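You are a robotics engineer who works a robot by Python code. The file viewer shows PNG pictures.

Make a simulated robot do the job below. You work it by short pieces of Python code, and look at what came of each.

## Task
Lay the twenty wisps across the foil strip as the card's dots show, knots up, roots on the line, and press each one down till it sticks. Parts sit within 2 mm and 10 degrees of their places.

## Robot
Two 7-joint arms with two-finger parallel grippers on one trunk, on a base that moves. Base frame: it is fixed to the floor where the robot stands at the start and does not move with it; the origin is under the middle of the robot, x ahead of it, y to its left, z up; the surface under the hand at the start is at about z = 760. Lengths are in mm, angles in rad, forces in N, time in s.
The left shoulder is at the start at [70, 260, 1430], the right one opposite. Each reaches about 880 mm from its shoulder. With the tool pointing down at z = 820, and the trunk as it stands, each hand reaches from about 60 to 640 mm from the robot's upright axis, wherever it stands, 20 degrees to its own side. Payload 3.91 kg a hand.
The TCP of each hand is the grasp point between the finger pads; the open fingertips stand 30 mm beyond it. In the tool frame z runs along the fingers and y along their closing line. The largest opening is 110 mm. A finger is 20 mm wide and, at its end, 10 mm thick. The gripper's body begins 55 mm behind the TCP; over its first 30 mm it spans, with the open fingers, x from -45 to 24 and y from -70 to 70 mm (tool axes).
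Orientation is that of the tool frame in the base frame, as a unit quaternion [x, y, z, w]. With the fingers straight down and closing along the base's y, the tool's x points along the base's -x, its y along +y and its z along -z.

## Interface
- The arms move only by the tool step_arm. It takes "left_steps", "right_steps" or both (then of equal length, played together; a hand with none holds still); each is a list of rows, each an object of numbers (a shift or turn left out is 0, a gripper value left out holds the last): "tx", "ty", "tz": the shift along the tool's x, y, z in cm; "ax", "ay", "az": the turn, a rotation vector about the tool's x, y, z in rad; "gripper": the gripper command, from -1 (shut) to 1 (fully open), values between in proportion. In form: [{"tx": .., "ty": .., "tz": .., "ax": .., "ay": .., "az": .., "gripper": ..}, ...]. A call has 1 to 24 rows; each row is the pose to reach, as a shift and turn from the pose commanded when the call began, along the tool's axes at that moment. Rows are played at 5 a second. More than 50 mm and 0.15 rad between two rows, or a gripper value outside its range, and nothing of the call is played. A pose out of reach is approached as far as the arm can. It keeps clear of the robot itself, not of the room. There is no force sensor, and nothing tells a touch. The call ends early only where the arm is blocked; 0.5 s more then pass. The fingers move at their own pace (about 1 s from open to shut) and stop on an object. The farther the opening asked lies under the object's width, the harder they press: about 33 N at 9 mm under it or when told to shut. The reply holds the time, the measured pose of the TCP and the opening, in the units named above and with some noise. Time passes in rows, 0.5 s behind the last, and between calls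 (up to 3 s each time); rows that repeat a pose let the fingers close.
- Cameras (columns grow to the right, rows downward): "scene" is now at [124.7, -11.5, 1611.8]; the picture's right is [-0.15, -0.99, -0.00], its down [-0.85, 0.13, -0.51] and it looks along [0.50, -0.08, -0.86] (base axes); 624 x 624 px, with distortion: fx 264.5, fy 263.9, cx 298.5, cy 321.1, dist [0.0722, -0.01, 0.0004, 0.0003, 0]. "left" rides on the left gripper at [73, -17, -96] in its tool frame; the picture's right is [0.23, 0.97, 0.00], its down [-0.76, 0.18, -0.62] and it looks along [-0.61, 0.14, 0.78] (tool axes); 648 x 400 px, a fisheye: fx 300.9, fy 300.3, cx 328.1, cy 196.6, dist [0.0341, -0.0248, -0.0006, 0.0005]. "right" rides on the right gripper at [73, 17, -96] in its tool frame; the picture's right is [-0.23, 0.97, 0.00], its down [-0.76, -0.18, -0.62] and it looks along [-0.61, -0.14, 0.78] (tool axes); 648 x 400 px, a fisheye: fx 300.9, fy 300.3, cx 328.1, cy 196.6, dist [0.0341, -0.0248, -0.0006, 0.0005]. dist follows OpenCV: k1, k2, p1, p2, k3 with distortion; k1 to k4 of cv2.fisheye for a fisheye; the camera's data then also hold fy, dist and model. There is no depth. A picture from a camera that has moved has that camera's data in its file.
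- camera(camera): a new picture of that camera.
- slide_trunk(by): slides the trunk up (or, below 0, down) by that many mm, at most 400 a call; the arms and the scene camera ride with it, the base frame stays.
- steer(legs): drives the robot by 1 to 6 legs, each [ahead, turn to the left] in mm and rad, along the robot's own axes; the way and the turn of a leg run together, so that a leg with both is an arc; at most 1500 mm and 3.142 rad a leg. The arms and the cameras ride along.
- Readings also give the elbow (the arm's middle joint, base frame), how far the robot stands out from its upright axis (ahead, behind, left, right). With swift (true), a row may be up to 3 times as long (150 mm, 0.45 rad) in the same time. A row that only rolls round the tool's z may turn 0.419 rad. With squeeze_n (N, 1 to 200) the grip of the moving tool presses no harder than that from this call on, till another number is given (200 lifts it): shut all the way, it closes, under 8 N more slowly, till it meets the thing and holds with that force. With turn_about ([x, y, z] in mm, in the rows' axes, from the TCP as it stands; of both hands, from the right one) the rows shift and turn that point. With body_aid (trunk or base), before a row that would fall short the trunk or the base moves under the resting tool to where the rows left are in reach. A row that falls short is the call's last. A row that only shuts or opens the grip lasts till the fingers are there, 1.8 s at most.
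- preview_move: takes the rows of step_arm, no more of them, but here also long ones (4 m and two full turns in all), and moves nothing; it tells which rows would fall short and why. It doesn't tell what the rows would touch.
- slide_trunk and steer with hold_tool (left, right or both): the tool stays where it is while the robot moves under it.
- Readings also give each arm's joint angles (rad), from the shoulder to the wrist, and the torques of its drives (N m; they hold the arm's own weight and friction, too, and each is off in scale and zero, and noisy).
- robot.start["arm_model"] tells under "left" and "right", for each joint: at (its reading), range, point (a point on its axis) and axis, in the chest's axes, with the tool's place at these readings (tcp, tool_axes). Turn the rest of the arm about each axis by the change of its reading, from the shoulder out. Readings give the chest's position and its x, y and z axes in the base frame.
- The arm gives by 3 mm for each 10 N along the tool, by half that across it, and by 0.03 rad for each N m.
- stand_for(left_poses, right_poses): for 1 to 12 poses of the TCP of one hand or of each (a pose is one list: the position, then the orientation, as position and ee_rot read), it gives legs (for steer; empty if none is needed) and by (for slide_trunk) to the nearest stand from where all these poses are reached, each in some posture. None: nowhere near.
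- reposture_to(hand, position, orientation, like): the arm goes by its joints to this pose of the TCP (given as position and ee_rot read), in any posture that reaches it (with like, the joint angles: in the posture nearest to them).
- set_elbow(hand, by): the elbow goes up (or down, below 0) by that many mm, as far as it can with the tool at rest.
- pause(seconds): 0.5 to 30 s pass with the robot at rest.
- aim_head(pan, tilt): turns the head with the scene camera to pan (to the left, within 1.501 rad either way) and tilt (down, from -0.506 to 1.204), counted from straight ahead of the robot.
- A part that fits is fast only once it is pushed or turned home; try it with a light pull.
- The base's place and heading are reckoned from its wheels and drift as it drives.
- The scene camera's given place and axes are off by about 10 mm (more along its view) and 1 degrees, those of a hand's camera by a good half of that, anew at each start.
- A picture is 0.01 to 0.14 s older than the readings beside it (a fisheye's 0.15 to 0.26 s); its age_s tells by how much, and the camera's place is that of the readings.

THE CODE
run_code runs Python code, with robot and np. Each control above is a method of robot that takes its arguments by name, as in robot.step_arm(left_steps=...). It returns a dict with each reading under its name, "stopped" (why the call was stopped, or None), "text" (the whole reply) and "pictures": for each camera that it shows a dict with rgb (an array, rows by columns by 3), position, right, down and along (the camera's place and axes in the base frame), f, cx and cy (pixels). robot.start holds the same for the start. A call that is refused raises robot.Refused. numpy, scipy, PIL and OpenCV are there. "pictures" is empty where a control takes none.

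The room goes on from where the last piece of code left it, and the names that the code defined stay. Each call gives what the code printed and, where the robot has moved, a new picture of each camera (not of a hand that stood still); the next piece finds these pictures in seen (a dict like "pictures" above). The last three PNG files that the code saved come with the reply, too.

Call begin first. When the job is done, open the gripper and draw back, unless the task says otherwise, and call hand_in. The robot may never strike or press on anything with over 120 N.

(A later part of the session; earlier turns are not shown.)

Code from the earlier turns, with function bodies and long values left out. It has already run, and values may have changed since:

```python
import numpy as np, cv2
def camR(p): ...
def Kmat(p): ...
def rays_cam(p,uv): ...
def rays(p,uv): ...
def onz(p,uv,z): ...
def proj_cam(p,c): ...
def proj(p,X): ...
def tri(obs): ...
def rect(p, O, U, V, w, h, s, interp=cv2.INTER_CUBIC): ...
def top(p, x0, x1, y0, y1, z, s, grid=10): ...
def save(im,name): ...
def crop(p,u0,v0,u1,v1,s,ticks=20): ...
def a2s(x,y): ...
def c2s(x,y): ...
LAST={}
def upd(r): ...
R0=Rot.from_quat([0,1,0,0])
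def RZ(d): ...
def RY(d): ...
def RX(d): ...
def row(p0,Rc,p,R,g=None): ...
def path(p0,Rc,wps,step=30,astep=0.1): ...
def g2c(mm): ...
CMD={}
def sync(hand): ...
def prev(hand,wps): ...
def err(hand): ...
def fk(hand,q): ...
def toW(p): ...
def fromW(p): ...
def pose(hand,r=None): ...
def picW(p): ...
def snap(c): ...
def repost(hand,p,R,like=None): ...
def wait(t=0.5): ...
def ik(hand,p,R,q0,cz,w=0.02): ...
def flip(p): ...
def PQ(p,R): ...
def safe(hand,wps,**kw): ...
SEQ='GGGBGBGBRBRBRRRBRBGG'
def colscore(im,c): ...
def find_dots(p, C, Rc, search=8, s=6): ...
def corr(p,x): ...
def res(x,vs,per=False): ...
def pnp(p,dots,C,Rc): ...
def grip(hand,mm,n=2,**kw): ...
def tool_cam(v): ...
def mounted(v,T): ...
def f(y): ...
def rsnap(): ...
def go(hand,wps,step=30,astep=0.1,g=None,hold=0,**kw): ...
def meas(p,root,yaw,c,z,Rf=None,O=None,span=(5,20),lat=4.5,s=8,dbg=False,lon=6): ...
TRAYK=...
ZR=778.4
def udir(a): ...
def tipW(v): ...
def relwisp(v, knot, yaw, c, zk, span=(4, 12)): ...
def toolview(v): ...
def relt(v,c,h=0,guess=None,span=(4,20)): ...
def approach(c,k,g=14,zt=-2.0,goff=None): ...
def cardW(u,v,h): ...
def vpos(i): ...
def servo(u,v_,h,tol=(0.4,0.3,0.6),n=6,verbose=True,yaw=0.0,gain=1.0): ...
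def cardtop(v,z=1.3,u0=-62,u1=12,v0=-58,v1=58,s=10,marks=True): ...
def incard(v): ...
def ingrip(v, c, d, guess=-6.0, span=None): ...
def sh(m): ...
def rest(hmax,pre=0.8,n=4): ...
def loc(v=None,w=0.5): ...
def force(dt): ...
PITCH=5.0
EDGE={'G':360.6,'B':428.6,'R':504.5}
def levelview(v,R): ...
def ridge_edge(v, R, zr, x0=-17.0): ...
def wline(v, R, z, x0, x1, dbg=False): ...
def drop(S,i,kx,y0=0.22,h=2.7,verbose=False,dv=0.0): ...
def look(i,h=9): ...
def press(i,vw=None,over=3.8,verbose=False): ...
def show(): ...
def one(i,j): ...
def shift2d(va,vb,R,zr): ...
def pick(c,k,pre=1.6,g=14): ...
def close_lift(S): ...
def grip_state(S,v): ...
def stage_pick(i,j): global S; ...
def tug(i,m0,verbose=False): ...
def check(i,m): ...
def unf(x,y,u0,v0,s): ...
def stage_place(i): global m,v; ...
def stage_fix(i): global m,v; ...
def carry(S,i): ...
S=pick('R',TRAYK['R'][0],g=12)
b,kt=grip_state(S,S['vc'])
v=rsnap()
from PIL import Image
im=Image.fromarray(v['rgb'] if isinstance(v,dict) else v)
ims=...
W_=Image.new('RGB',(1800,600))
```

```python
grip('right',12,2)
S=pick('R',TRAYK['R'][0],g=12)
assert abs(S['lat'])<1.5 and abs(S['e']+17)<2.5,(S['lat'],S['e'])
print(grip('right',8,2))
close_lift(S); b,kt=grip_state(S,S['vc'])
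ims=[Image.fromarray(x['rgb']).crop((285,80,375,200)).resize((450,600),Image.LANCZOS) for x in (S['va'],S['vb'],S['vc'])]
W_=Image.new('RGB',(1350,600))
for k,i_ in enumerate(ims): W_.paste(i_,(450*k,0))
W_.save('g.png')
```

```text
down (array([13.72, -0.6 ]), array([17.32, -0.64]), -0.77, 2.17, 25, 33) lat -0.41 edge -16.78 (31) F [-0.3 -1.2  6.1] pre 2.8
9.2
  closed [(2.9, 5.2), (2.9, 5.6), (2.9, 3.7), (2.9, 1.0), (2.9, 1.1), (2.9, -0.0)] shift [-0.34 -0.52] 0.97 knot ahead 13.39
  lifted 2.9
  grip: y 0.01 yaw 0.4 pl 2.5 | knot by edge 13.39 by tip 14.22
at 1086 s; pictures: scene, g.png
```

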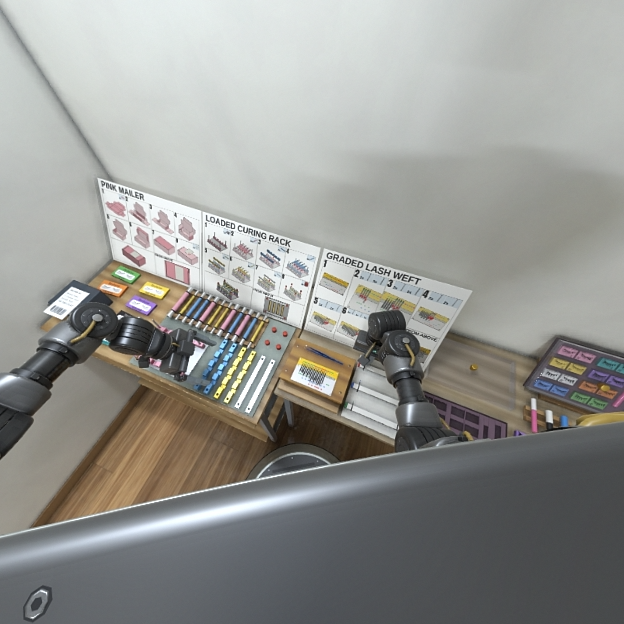

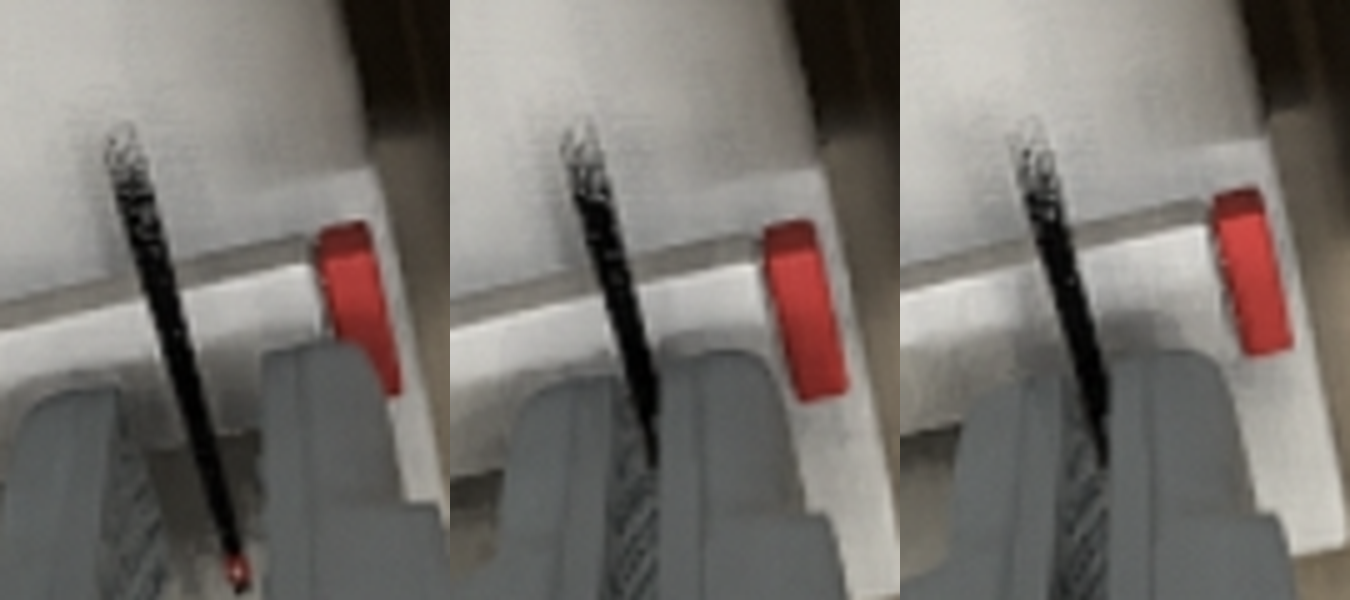

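```python
stage_place(16); stage_fix(16); show()
```

```text
at card [-17.88 -33.11   9.12] [ 0.03  4.81 -0.37] 2.9
  grip: y 0.03 yaw 1.0 pl 2.2 | knot by edge 13.39 by tip 14.36
  release at [-0.37  0.02  2.4 ] [ 0.08  4.87 -0.33] 2.9
  landed 16 (array([ -3.07, -32.2 ]), array([  0.43, -32.22]), -0.34, 2.49, 33, 77) target v -32.5
  press 16 tip [-11.81   0.74   1.16] F [ 1.4 -1.8 10.5]
  pressed (array([ -3.05, -32.23]), array([  0.45, -32.25]), -0.37, 2.52, 34, 77)
  tug 16 pen 0.83 h 0.42 Fy -3.0 knot v before/during/after -32.23 -31.76 -32.2 yaw -0.4 2.1 -0.6
at 1137 s; pictures: scene, right, a.png
```

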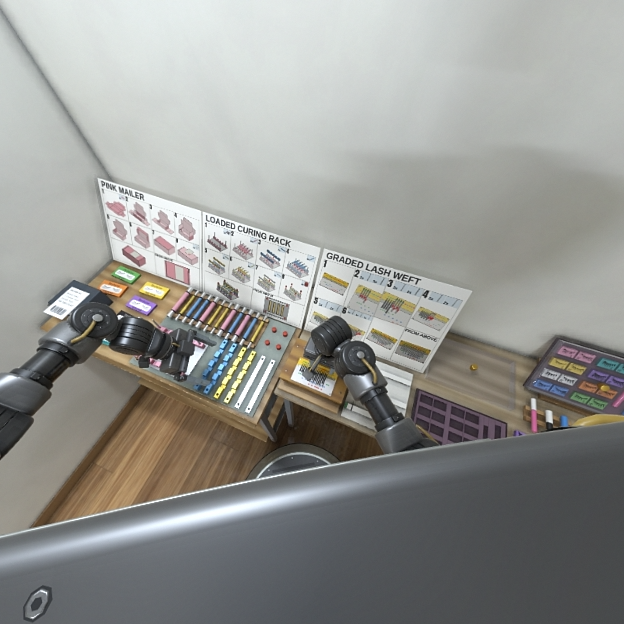

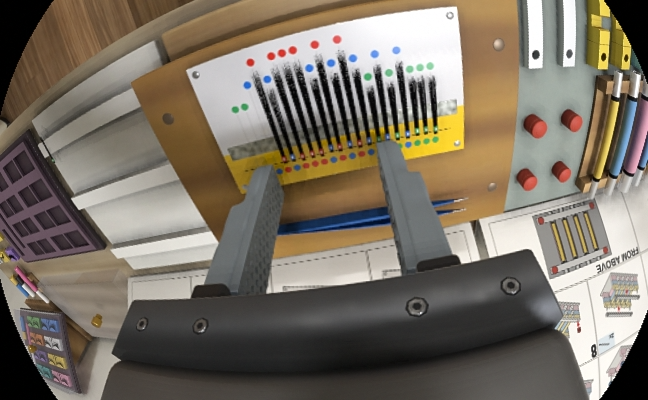

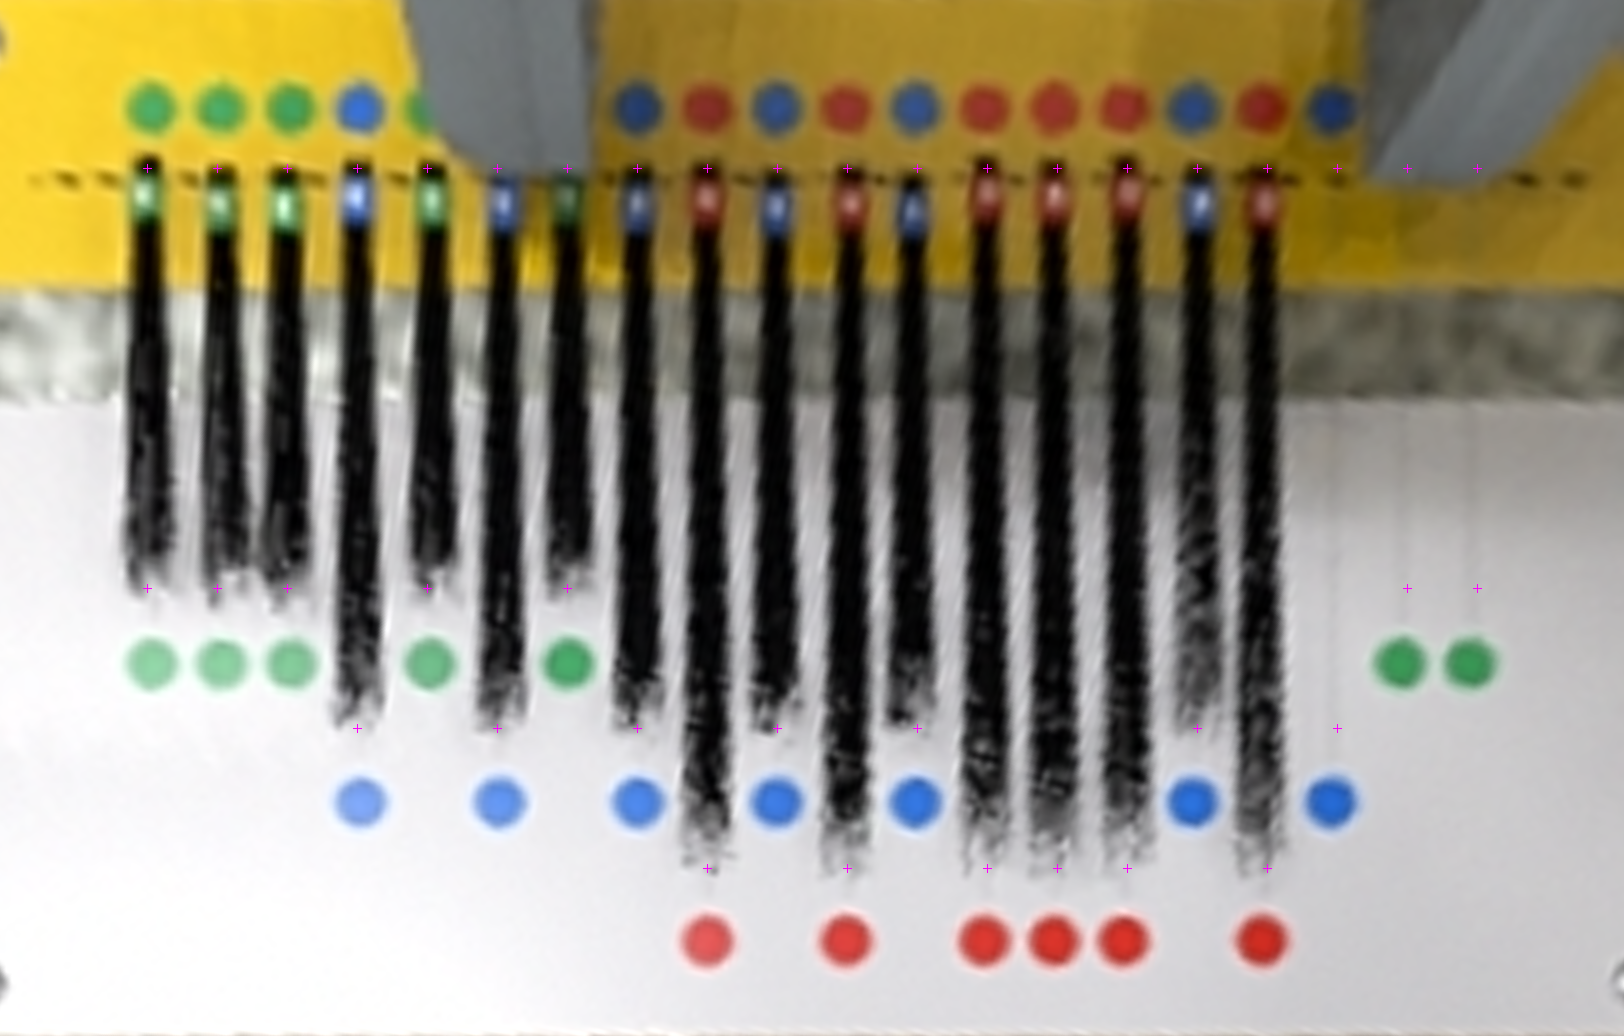

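```python
print(TRAYK['B'][0],TRAYK['G'][0],TRAYK['G'][6],TRAYK['R'][0],EDGE)
def hover(c,k,h=8,g=22):
    kx,ky,ka=k; cx=EDGE[c]+1.0
    P=np.array([cx,ky-(kx-cx)*np.tan(np.radians(ka)),0]); goff=(kx-cx)/np.cos(np.radians(ka))
    R=RY(PITCH)*RZ(ka)*R0
    def TCP(h): return np.array([P[0],P[1],ZR+h])-R.apply([0,0,30])
    p,Rc=CMD['right']; wps=[]
    if np.linalg.norm(p[:2]-P[:2])>15:
        zs=882 if p[1]>-10 else max(p[2],830)
        wps=[([p[0],p[1],zs],Rc),([TCP(0)[0],min(P[1],-30) if p[1]>-10 else P[1],zs],R)]
    if safe('right',wps+[(TCP(14),R)],g=g) is None: raise RuntimeError('unreachable')
    go('right',[(TCP(h),R)],hold=1); wait(); v=rsnap(); hh=tipW(v)[0][2]-ZR; hh=0.5*(hh+h)
    e,_=ridge_edge(v,R,-hh); m=meas(levelview(v,R),(goff+2.7)*udir(ka),ka,c,1.0-hh,span=(4,20))
    print('hover',hh,'edge',e,sh(m) if m else None,'expected knot',((goff+2.7)*udir(ka)).round(2))
    q=levelview(v,R)
    save(rect(q,[30,25,-hh],[0,-1,0],[-1,0,0],50,65,14),'a.png')
    return v,R,m
v,R,m=hover('B',TRAYK['B'][0],h=10)
```

```text
(440.4, -20.4, -0.2) (368.6, -19.3, 0) (367.5, -154.1, 0) (519.6, -16.9, 2.0) {'G': 360.6, 'B': 428.6, 'R': 504.5}
hover 10.255998943076179 edge -16.207755441665544 (array([11.5 ,  1.48]), array([14.35,  1.44]), -0.69, 2.24, 27, 33) expected knot [13.5  -0.05  0.  ]
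at 1140 s; pictures: scene, right, a.png
```

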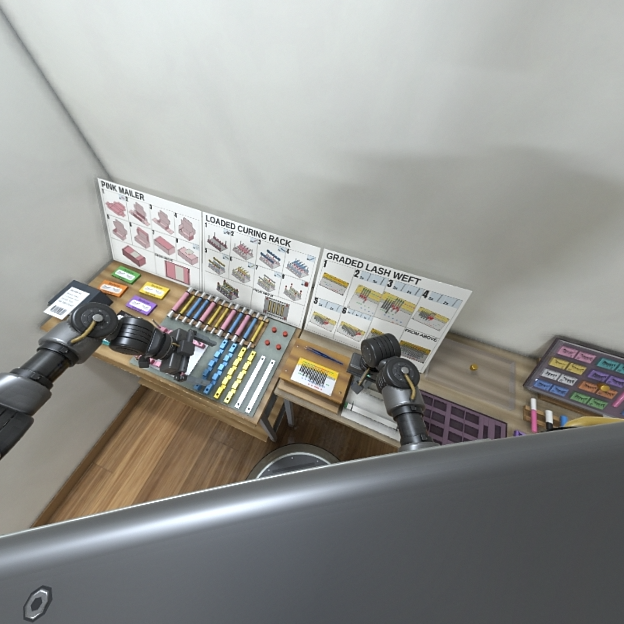

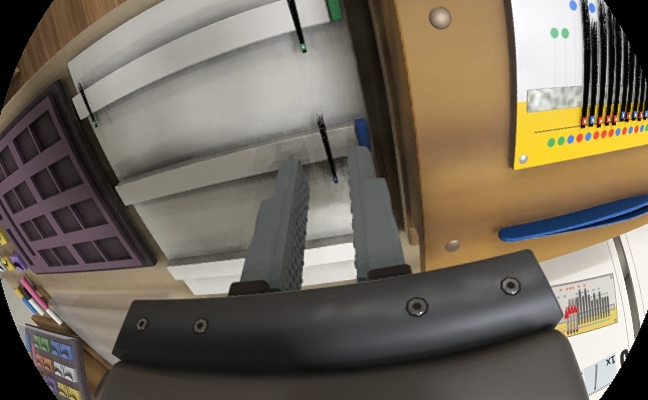

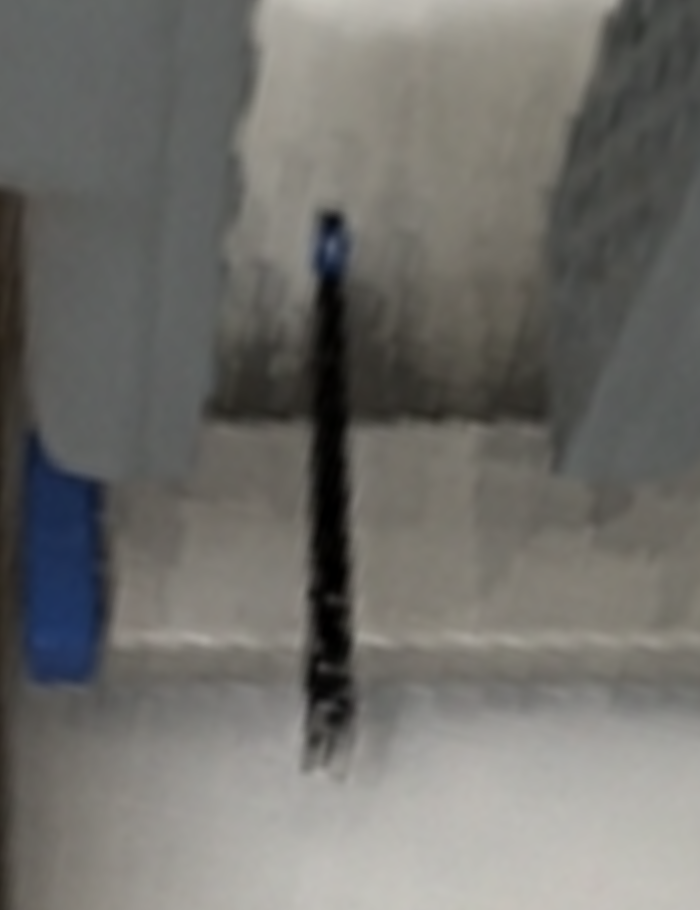

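```python
TRAYK['B'][0]=(439.6,-18.9,-0.6)
def stage_pick(i,j):
    global S
    c=SEQ[i]; g=14 if j>0 else 12
    print('wisp',i,c,'from',j)
    S=pick(c,TRAYK[c][j],g=g)
    assert abs(S['lat'])<1.5 and abs(S['e']+17)<2.5,(S['lat'],S['e'])
    grip('right',8,2)
    close_lift(S)
    b,kt=grip_state(S,S['vc'])
    ims=[Image.fromarray(x['rgb']).crop((285,80,375,200)).resize((450,600),Image.LANCZOS) for x in (S['va'],S['vb'],S['vc'])]
    W_=Image.new('RGB',(1350,600))
    for k,i_ in enumerate(ims): W_.paste(i_,(450*k,0))
    W_.save('g.png')
    assert 2.25<LAST['right_opening']<3.5 and abs(b['y']-0.2)<0.6 and abs(b['yaw'])<2.5 and abs(kt-S['kx'])<1.8,'not held properly'
stage_pick(17,0)
```

```text
wisp 17 B from 0
  down (array([12.44, -0.23]), array([15.89, -0.21]), 0.24, 2.29, 25, 33) lat -0.28 edge -15.28 (30) F [-0.2 -0.7  3.8] pre 2.2
  closed [(2.7, 4.4), (2.7, 3.9), (3.0, 1.1), (3.0, 0.7)] shift [-0.03 -0.57] 0.97 knot ahead 12.42
  lifted 3.0
  grip: y 0.15 yaw -0.2 pl 2.4 | knot by edge 12.42 by tip 12.48
at 1153 s; pictures: scene, right, g.png
```

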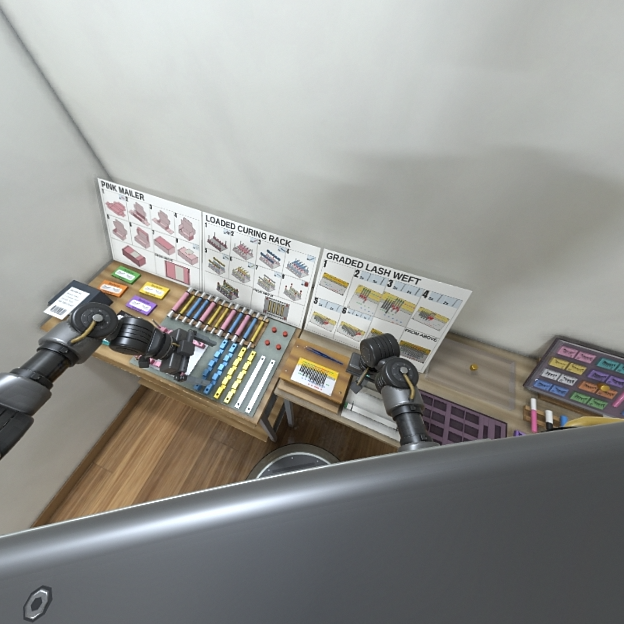

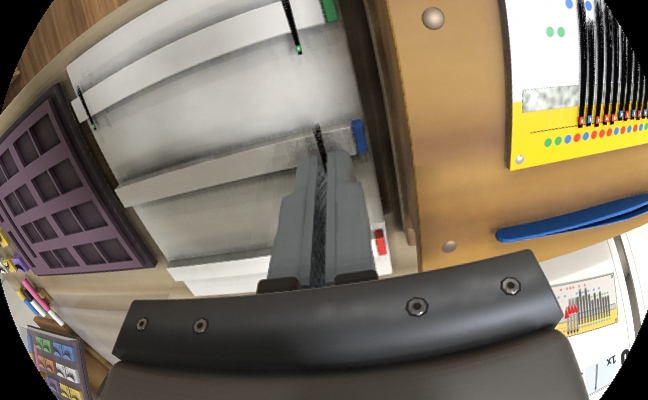

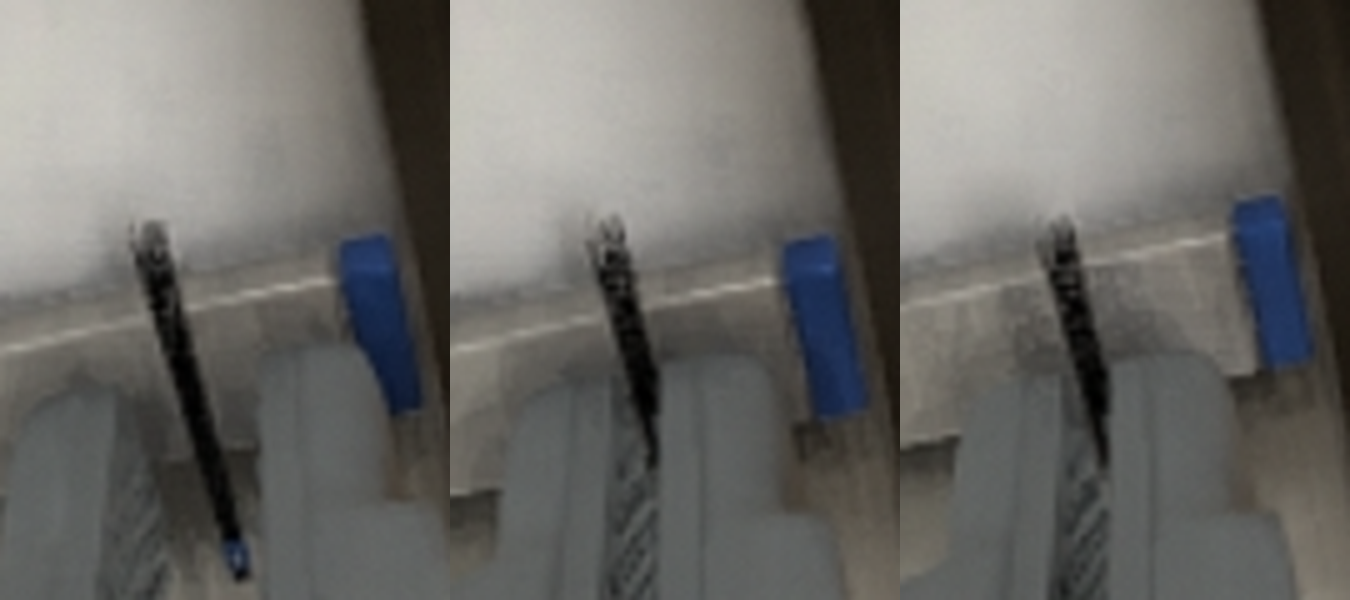

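```python
stage_place(17); stage_fix(17); show()
```

```text
at card [-16.59 -38.12  10.31] [ 0.04  4.79 -0.14] 3.0
  grip: y 0.15 yaw 0.6 pl 2.0 | knot by edge 12.42 by tip 13.21
  release at [-0.04  0.22  3.21] [ 0.06  4.79 -0.13] 3.0
  landed 17 (array([ -2.6 , -37.17]), array([  0.65, -37.18]), -0.2, 2.35, 28, 57) target v -37.5
  press 17 tip [-12.54   0.24   1.2 ] F [-0.4 -0.4 10.7]
  pressed (array([ -2.82, -37.17]), array([  0.58, -37.18]), -0.09, 2.38, 28, 57)
  tug 17 pen 0.77 h 0.28 Fy -2.5 knot v before/during/after -37.17 -36.62 -37.09 yaw -0.1 2.7 0.0
at 1180 s; pictures: scene, right, a.png
```

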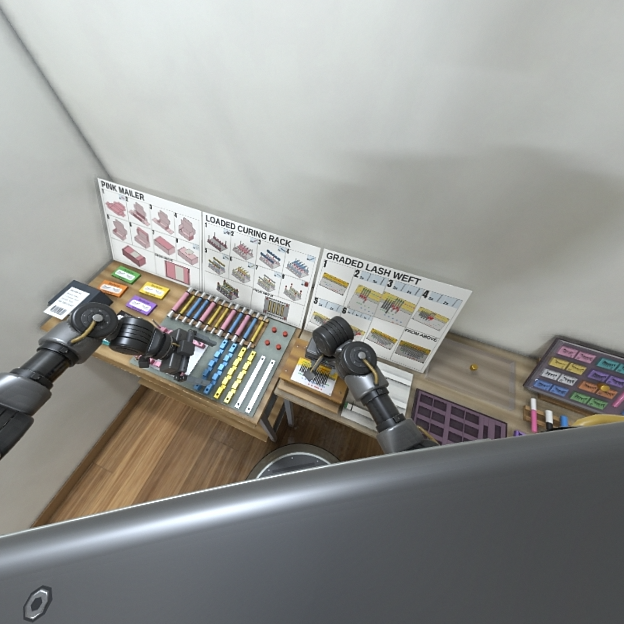

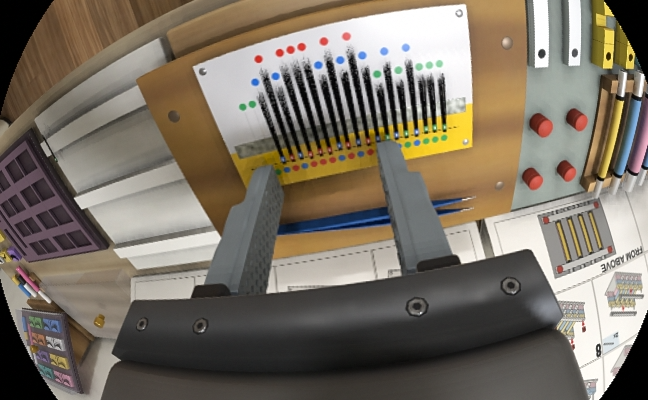

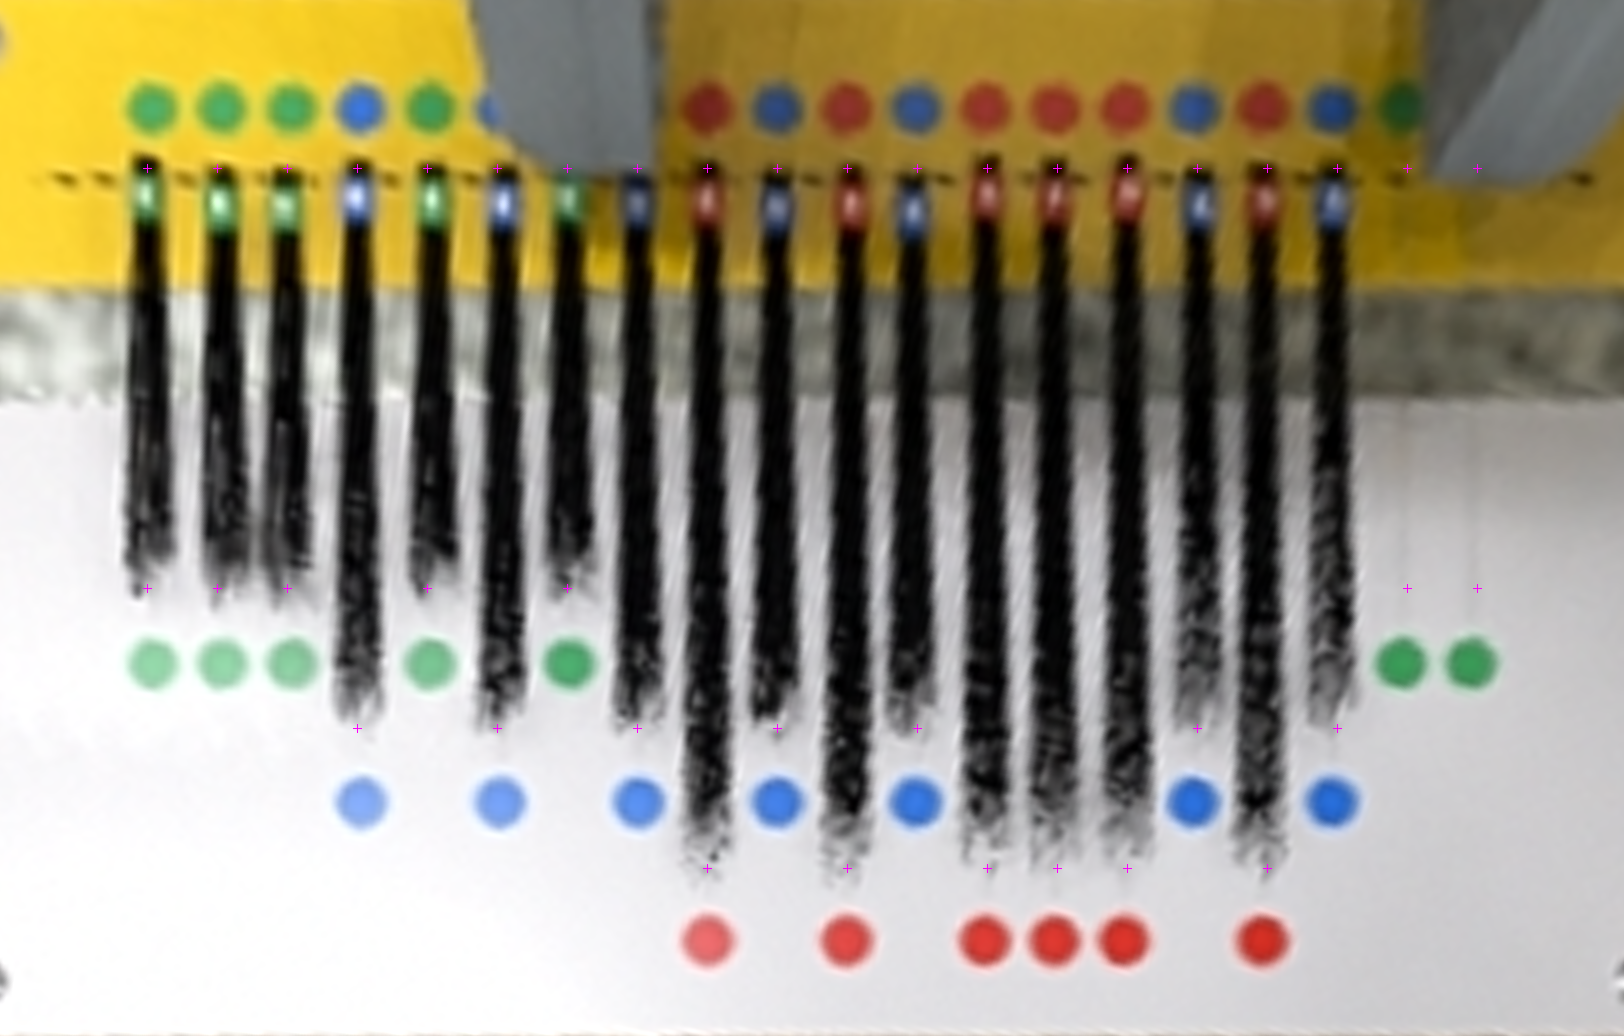

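```python
v,R,m=hover('G',TRAYK['G'][0],h=10)
```

```text
hover 10.156972930353731 edge -18.43280333284812 (array([8.22, 1.22]), array([11.52,  1.22]), -0.04, 2.39, 17, 33) expected knot [9.7 0.  0. ]
at 1183 s; pictures: scene, right, a.png
```

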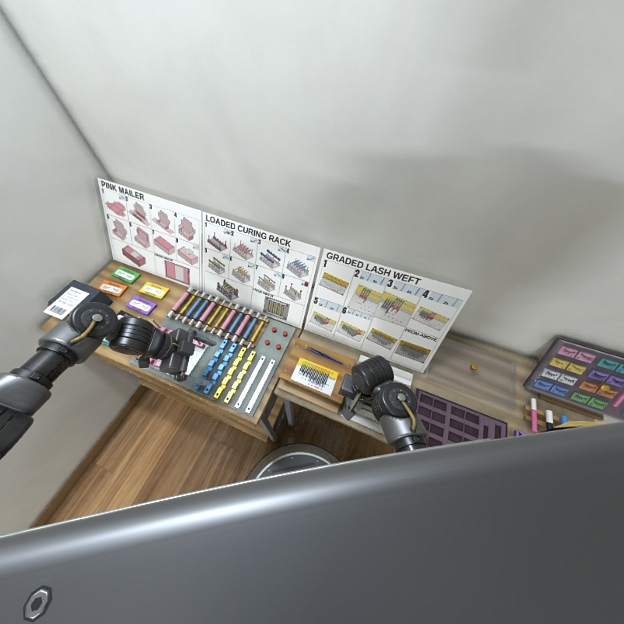

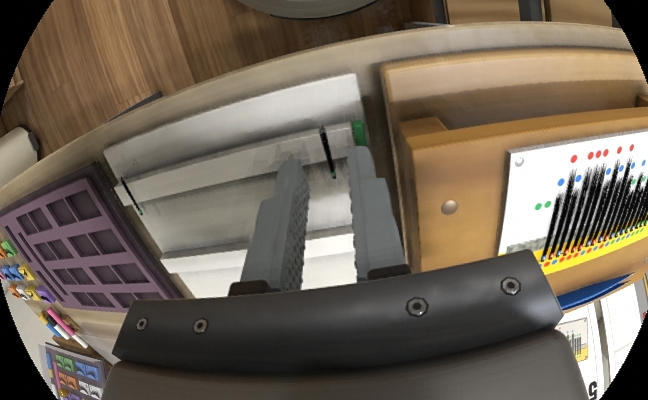

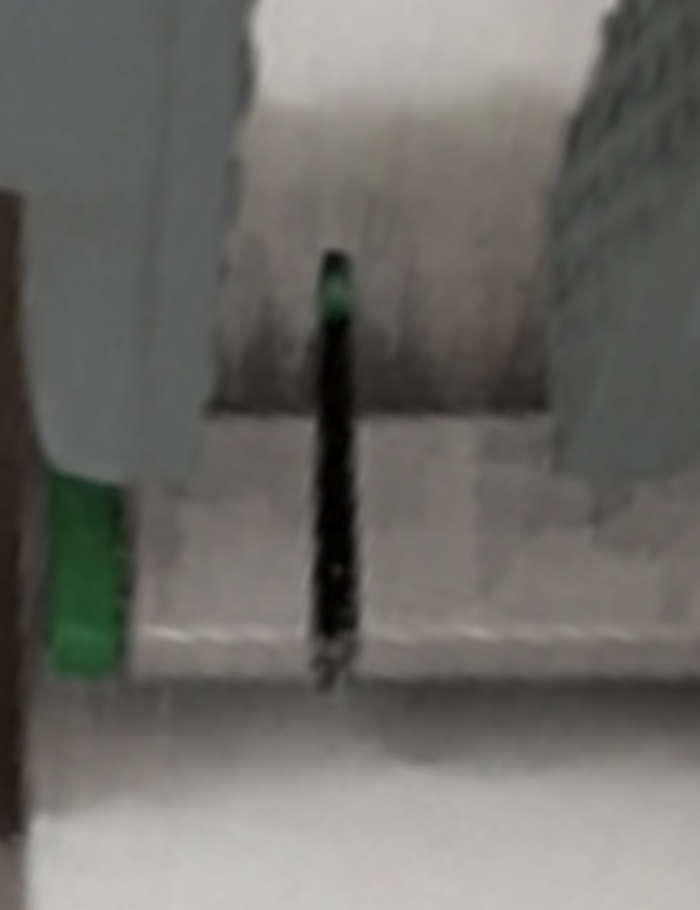

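```python
TRAYK['G'][0]=(368.6,-18.1,0)
stage_pick(18,0)
```

```text
wisp 18 G from 0
  down (array([10.11,  0.22]), array([13.01,  0.21]), -0.19, 2.33, 13, 33) lat 0.26 edge -17.43 (29) F [-0.9 -1.   5.8] pre 2.8
  closed [(3.2, 6.1), (3.0, 6.5), (3.0, 3.0), (3.0, 1.2), (3.0, -0.9)] shift [-0.15 -0.54] 0.98 knot ahead 9.96
  lifted 3.0
  grip: y 0.31 yaw -8.0 pl 3.0 | knot by edge 9.96 by tip 10.17
Traceback (most recent call last):
  File "code104", line 2, in <module>
    stage_pick(18,0)
    ~~~~~~~~~~^^^^^^
  File "code101", line 15, in stage_pick
    assert 2.25<LAST['right_opening']<3.5 and abs(b['y']-0.2)<0.6 and abs(b['yaw'])<2.5 and abs(kt-S['kx'])<1.8,'not held properly'
           ^^^^^^^^^^^^^^^^^^^^^^^^^^^^^^^^^^^^^^^^^^^^^^^^^^^^^^^^^^^^^^^^^^^^^^^^^^^^^^^^^^^^^^^^^^^^^^^^^^^^
AssertionError: not held properly
at 1201 s; pictures: scene, right, g.png
```

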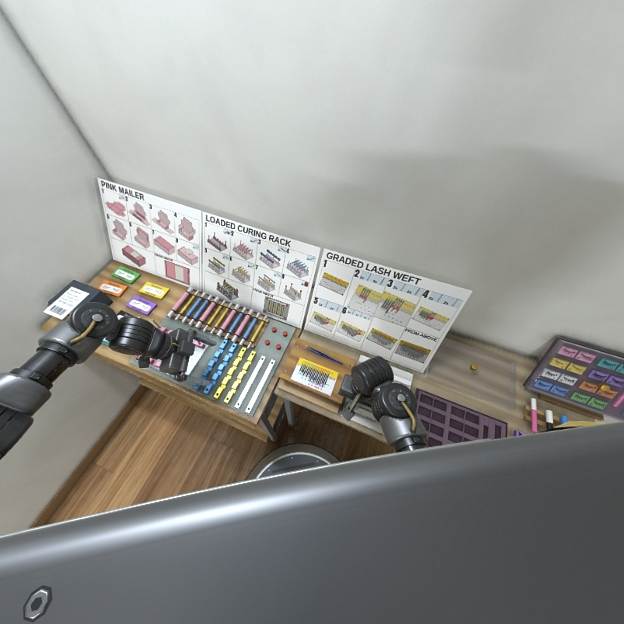

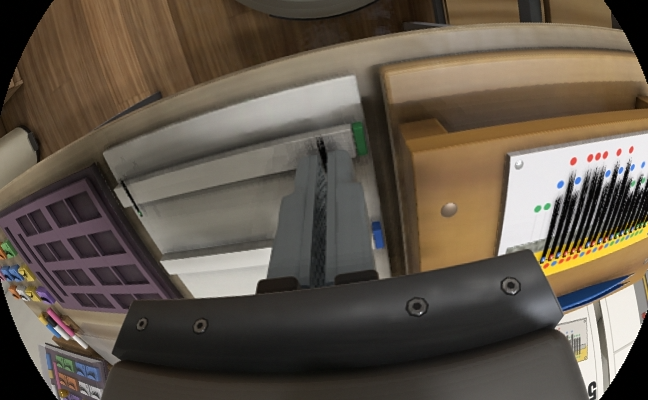

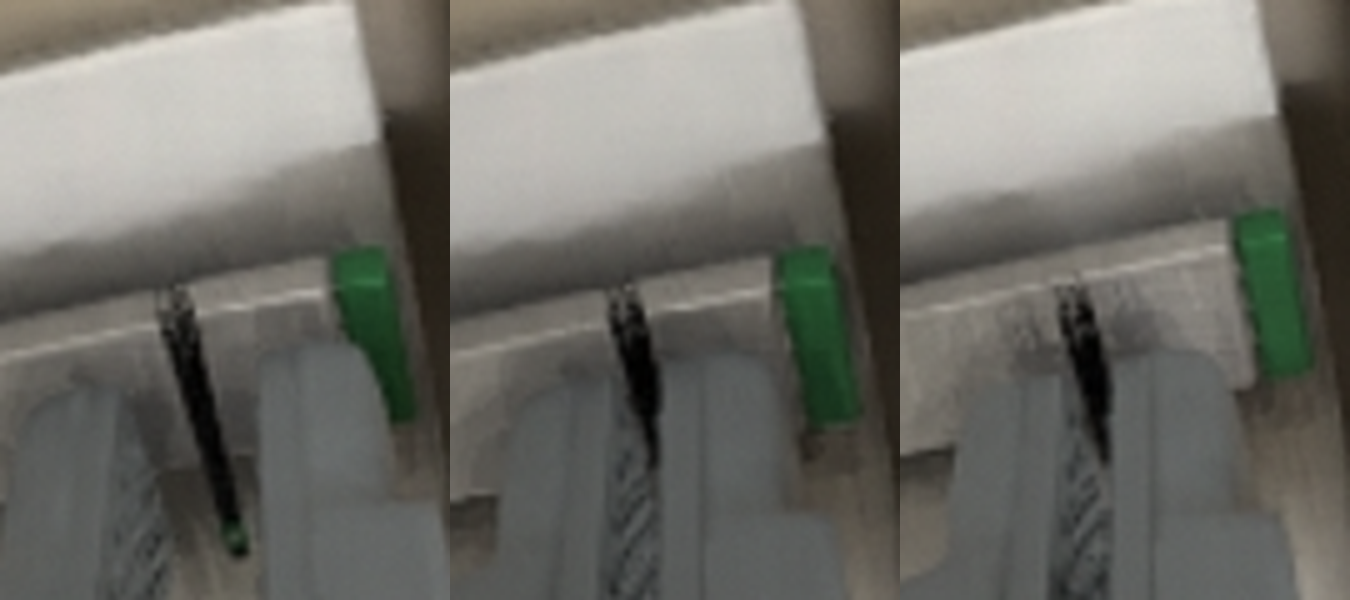

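```python
stage_place(18); stage_fix(18); show()
```

```text
at card [-13.92 -41.82  10.11] [-0.06  4.77 -0.03] 3.0
  grip: y 0.34 yaw -8.5 pl 3.1 | knot by edge 9.96 by tip 10.44
  release at [-0.07 -0.12  2.42] [-0.03  4.81 -0.02] 3.0
  landed 18 (array([ -2.99, -42.47]), array([  0.41, -42.47]), -0.05, 2.53, 24, 37) target v -42.5
  press 18 tip [-12.01  -0.12   0.95] F [ 0.  -1.8  9.9]
  pressed (array([ -3.07, -42.45]), array([  0.33, -42.44]), 0.1, 2.44, 23, 37)
  tug 18 pen 0.56 h 0.33 Fy -2.4 knot v before/during/after -42.45 -41.88 -42.38 yaw 0.1 3.2 0.1
at 1241 s; pictures: scene, right, a.png
```

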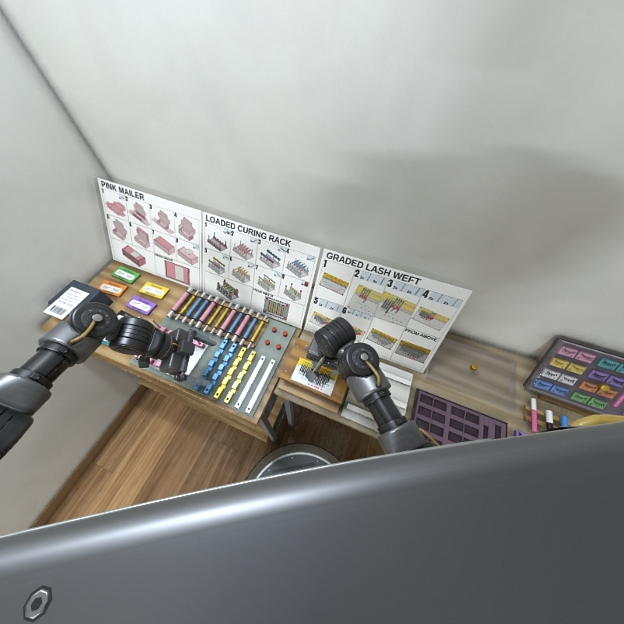

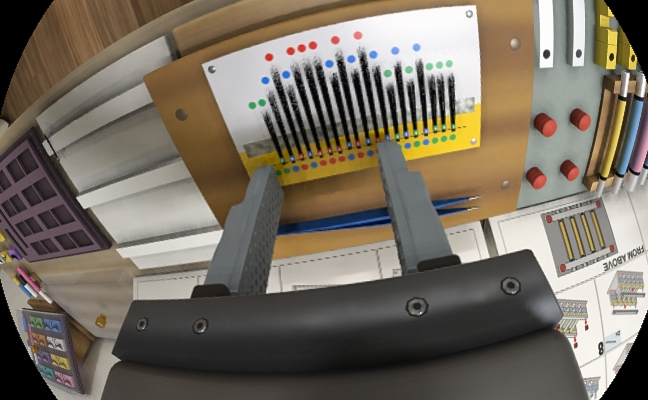

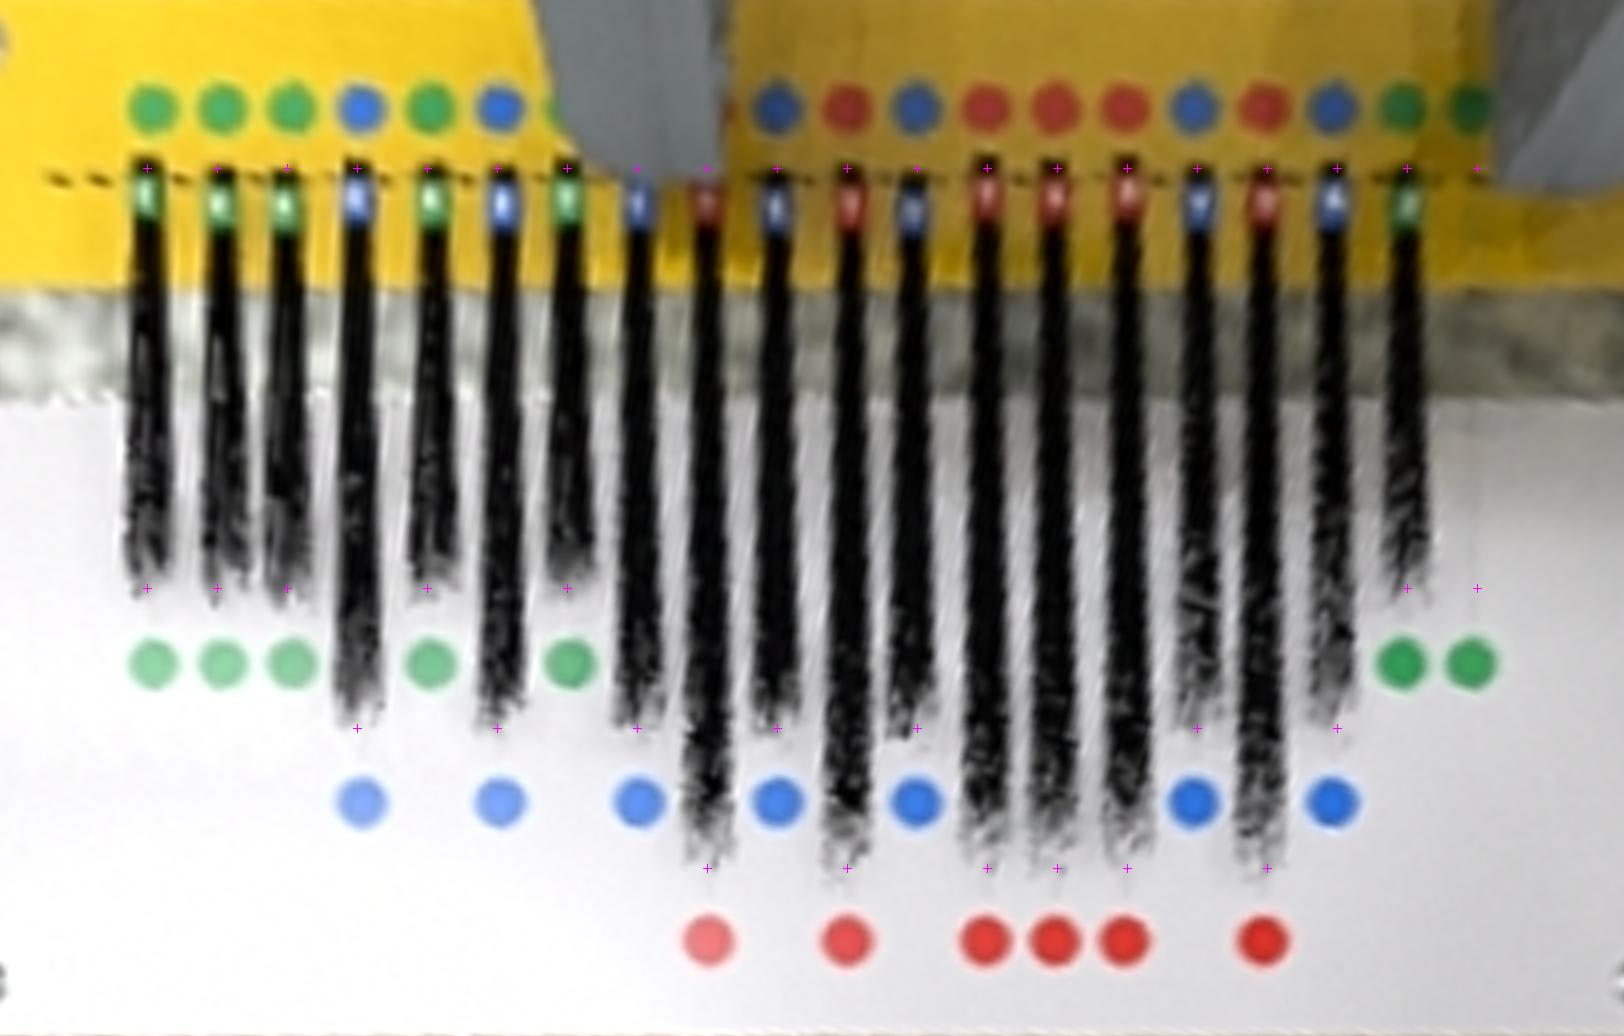

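```python
v,R,m=hover('G',TRAYK['G'][6],h=10)
print(LAST['right_elbow'] if 'right_elbow' in LAST else [k for k in LAST])
```

```text
hover 9.900888677644048 edge -15.820096110620764 (array([6.16, 0.77]), array([9.21, 0.79]), 0.32, 2.37, 19, 33) expected knot [8.6 0.  0. ]
[292.3, -274.2, 1068.8]
at 1245 s; pictures: scene, right, a.png
```

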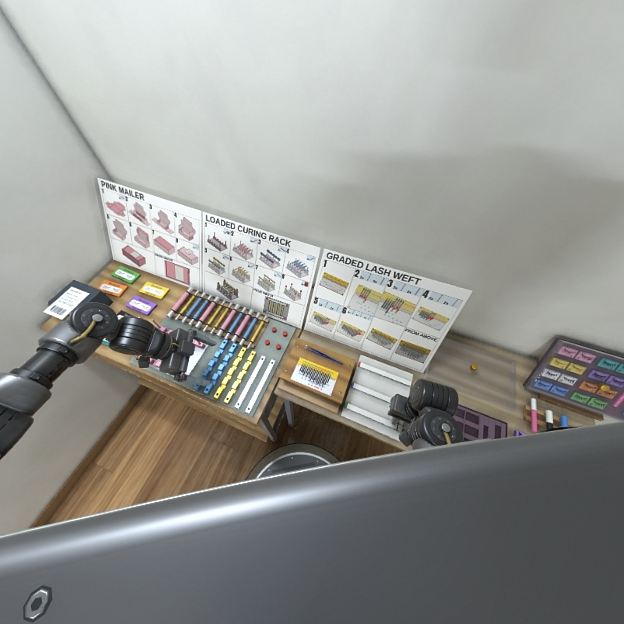

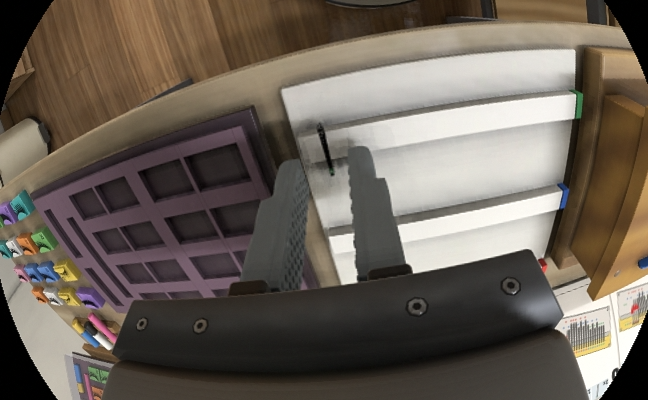

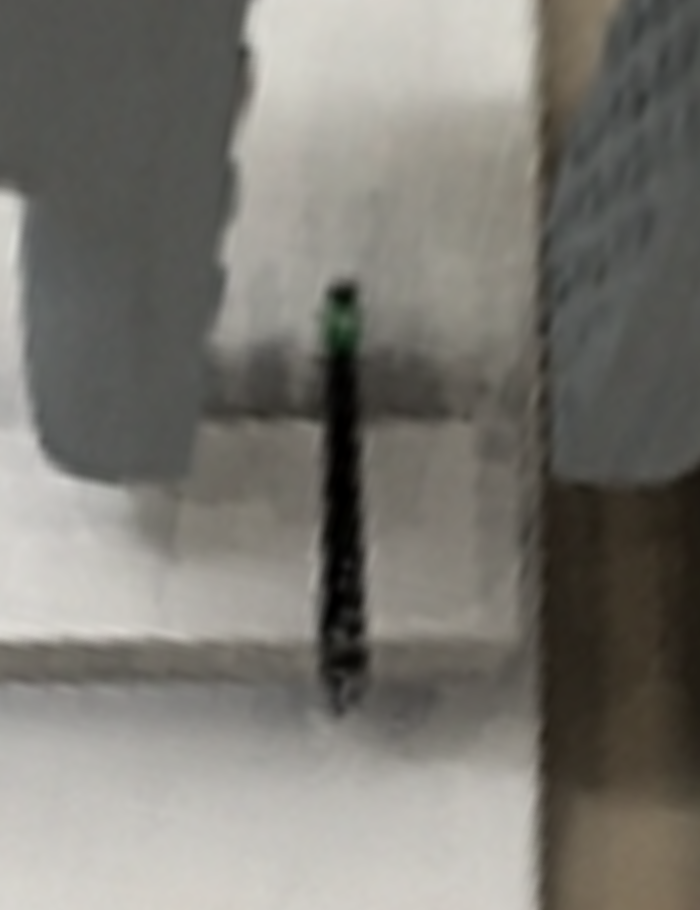

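```python
TRAYK['G'][6]=(366.5,-153.4,0.2)
try: stage_pick(19,6)
except AssertionError as e: print('check:',e)
```

```text
wisp 19 G from 6
  down (array([ 5.98, -0.09]), array([ 8.68, -0.07]), 0.48, 2.31, 11, 33) lat -0.14 edge -16.58 (23) F [-1.   1.3  6.5] pre 2.8
  closed [(3.1, 5.6), (3.1, 6.3), (3.1, 3.1), (3.1, 0.2)] shift [-0.31 -0.07] 0.98 knot ahead 5.67
  lifted 3.1
  grip: y 0.14 yaw -1.6 pl 2.8 | knot by edge 5.67 by tip 6.69
at 1260 s; pictures: scene, right, g.png
```

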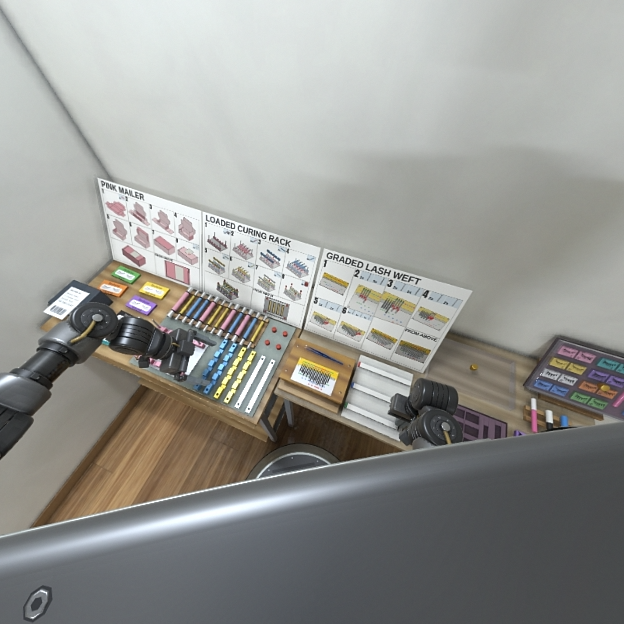

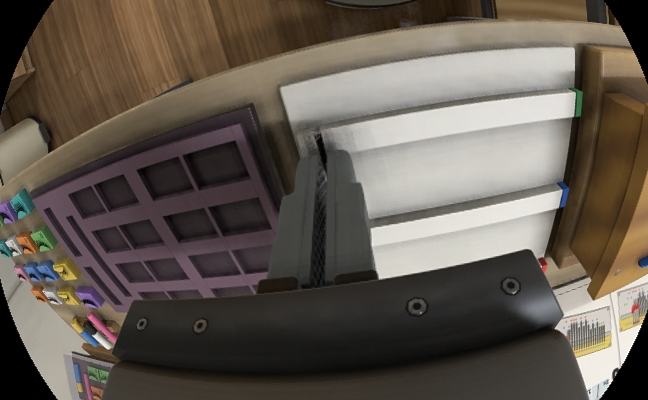

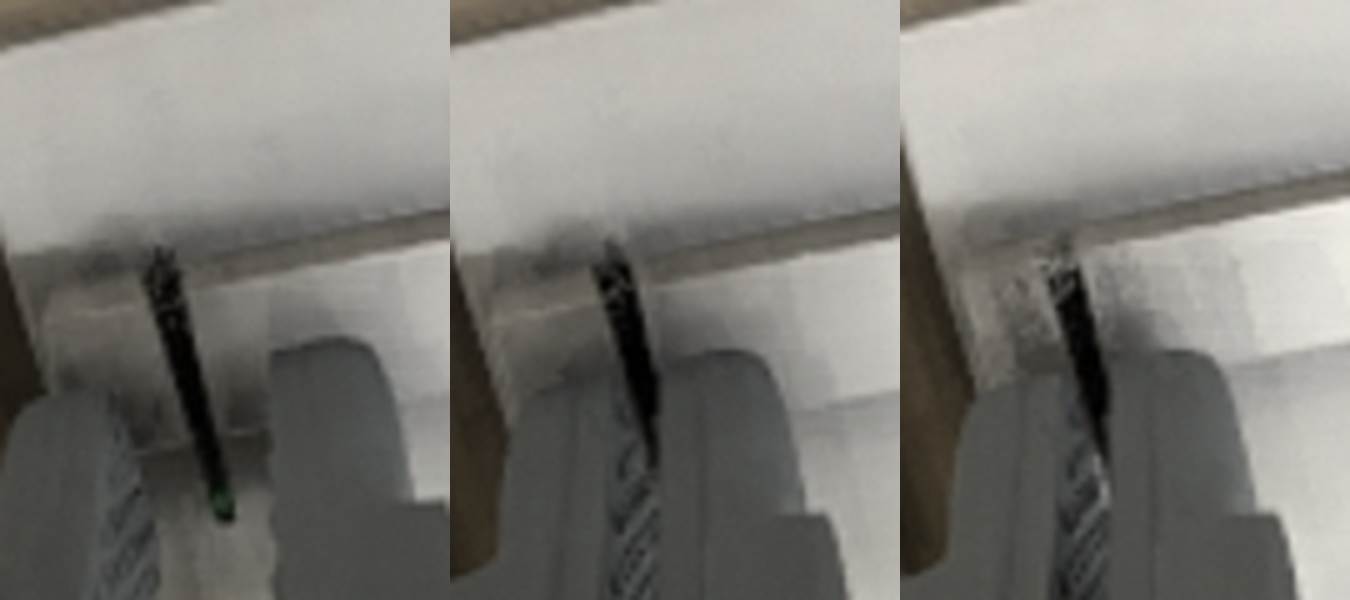

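```python
b,kt=carry(S,19)
assert 2.25<LAST['right_opening']<3.5 and abs(kt-S['kx'])<2.2,'changed in the grip'
v,m=drop(S,19,S['kx'],y0=0.12,h=2.9)
stage_fix(19); show()
```

```text
at card [ -9.8  -47.1    9.63] [ 0.03  4.95 -0.08] 3.1
  grip: y 0.15 yaw -1.2 pl 2.9 | knot by edge 5.67 by tip 6.94
  release at [0.15 0.15 2.45] [ 0.02  4.9  -0.09] 3.1
  landed 19 (array([ -2.99, -47.22]), array([  0.66, -47.25]), -0.36, 2.44, 22, 37) target v -47.5
  press 19 tip [-11.41   0.39   1.11] F [ 1.1 -1.  10.4]
  pressed (array([ -2.73, -47.24]), array([  0.47, -47.26]), -0.38, 2.46, 19, 37)
  tug 19 pen 0.70 h 0.31 Fy -2.7 knot v before/during/after -47.24 -46.55 -47.09 yaw -0.4 3.1 -0.1
at 1290 s; pictures: scene, right, a.png
```

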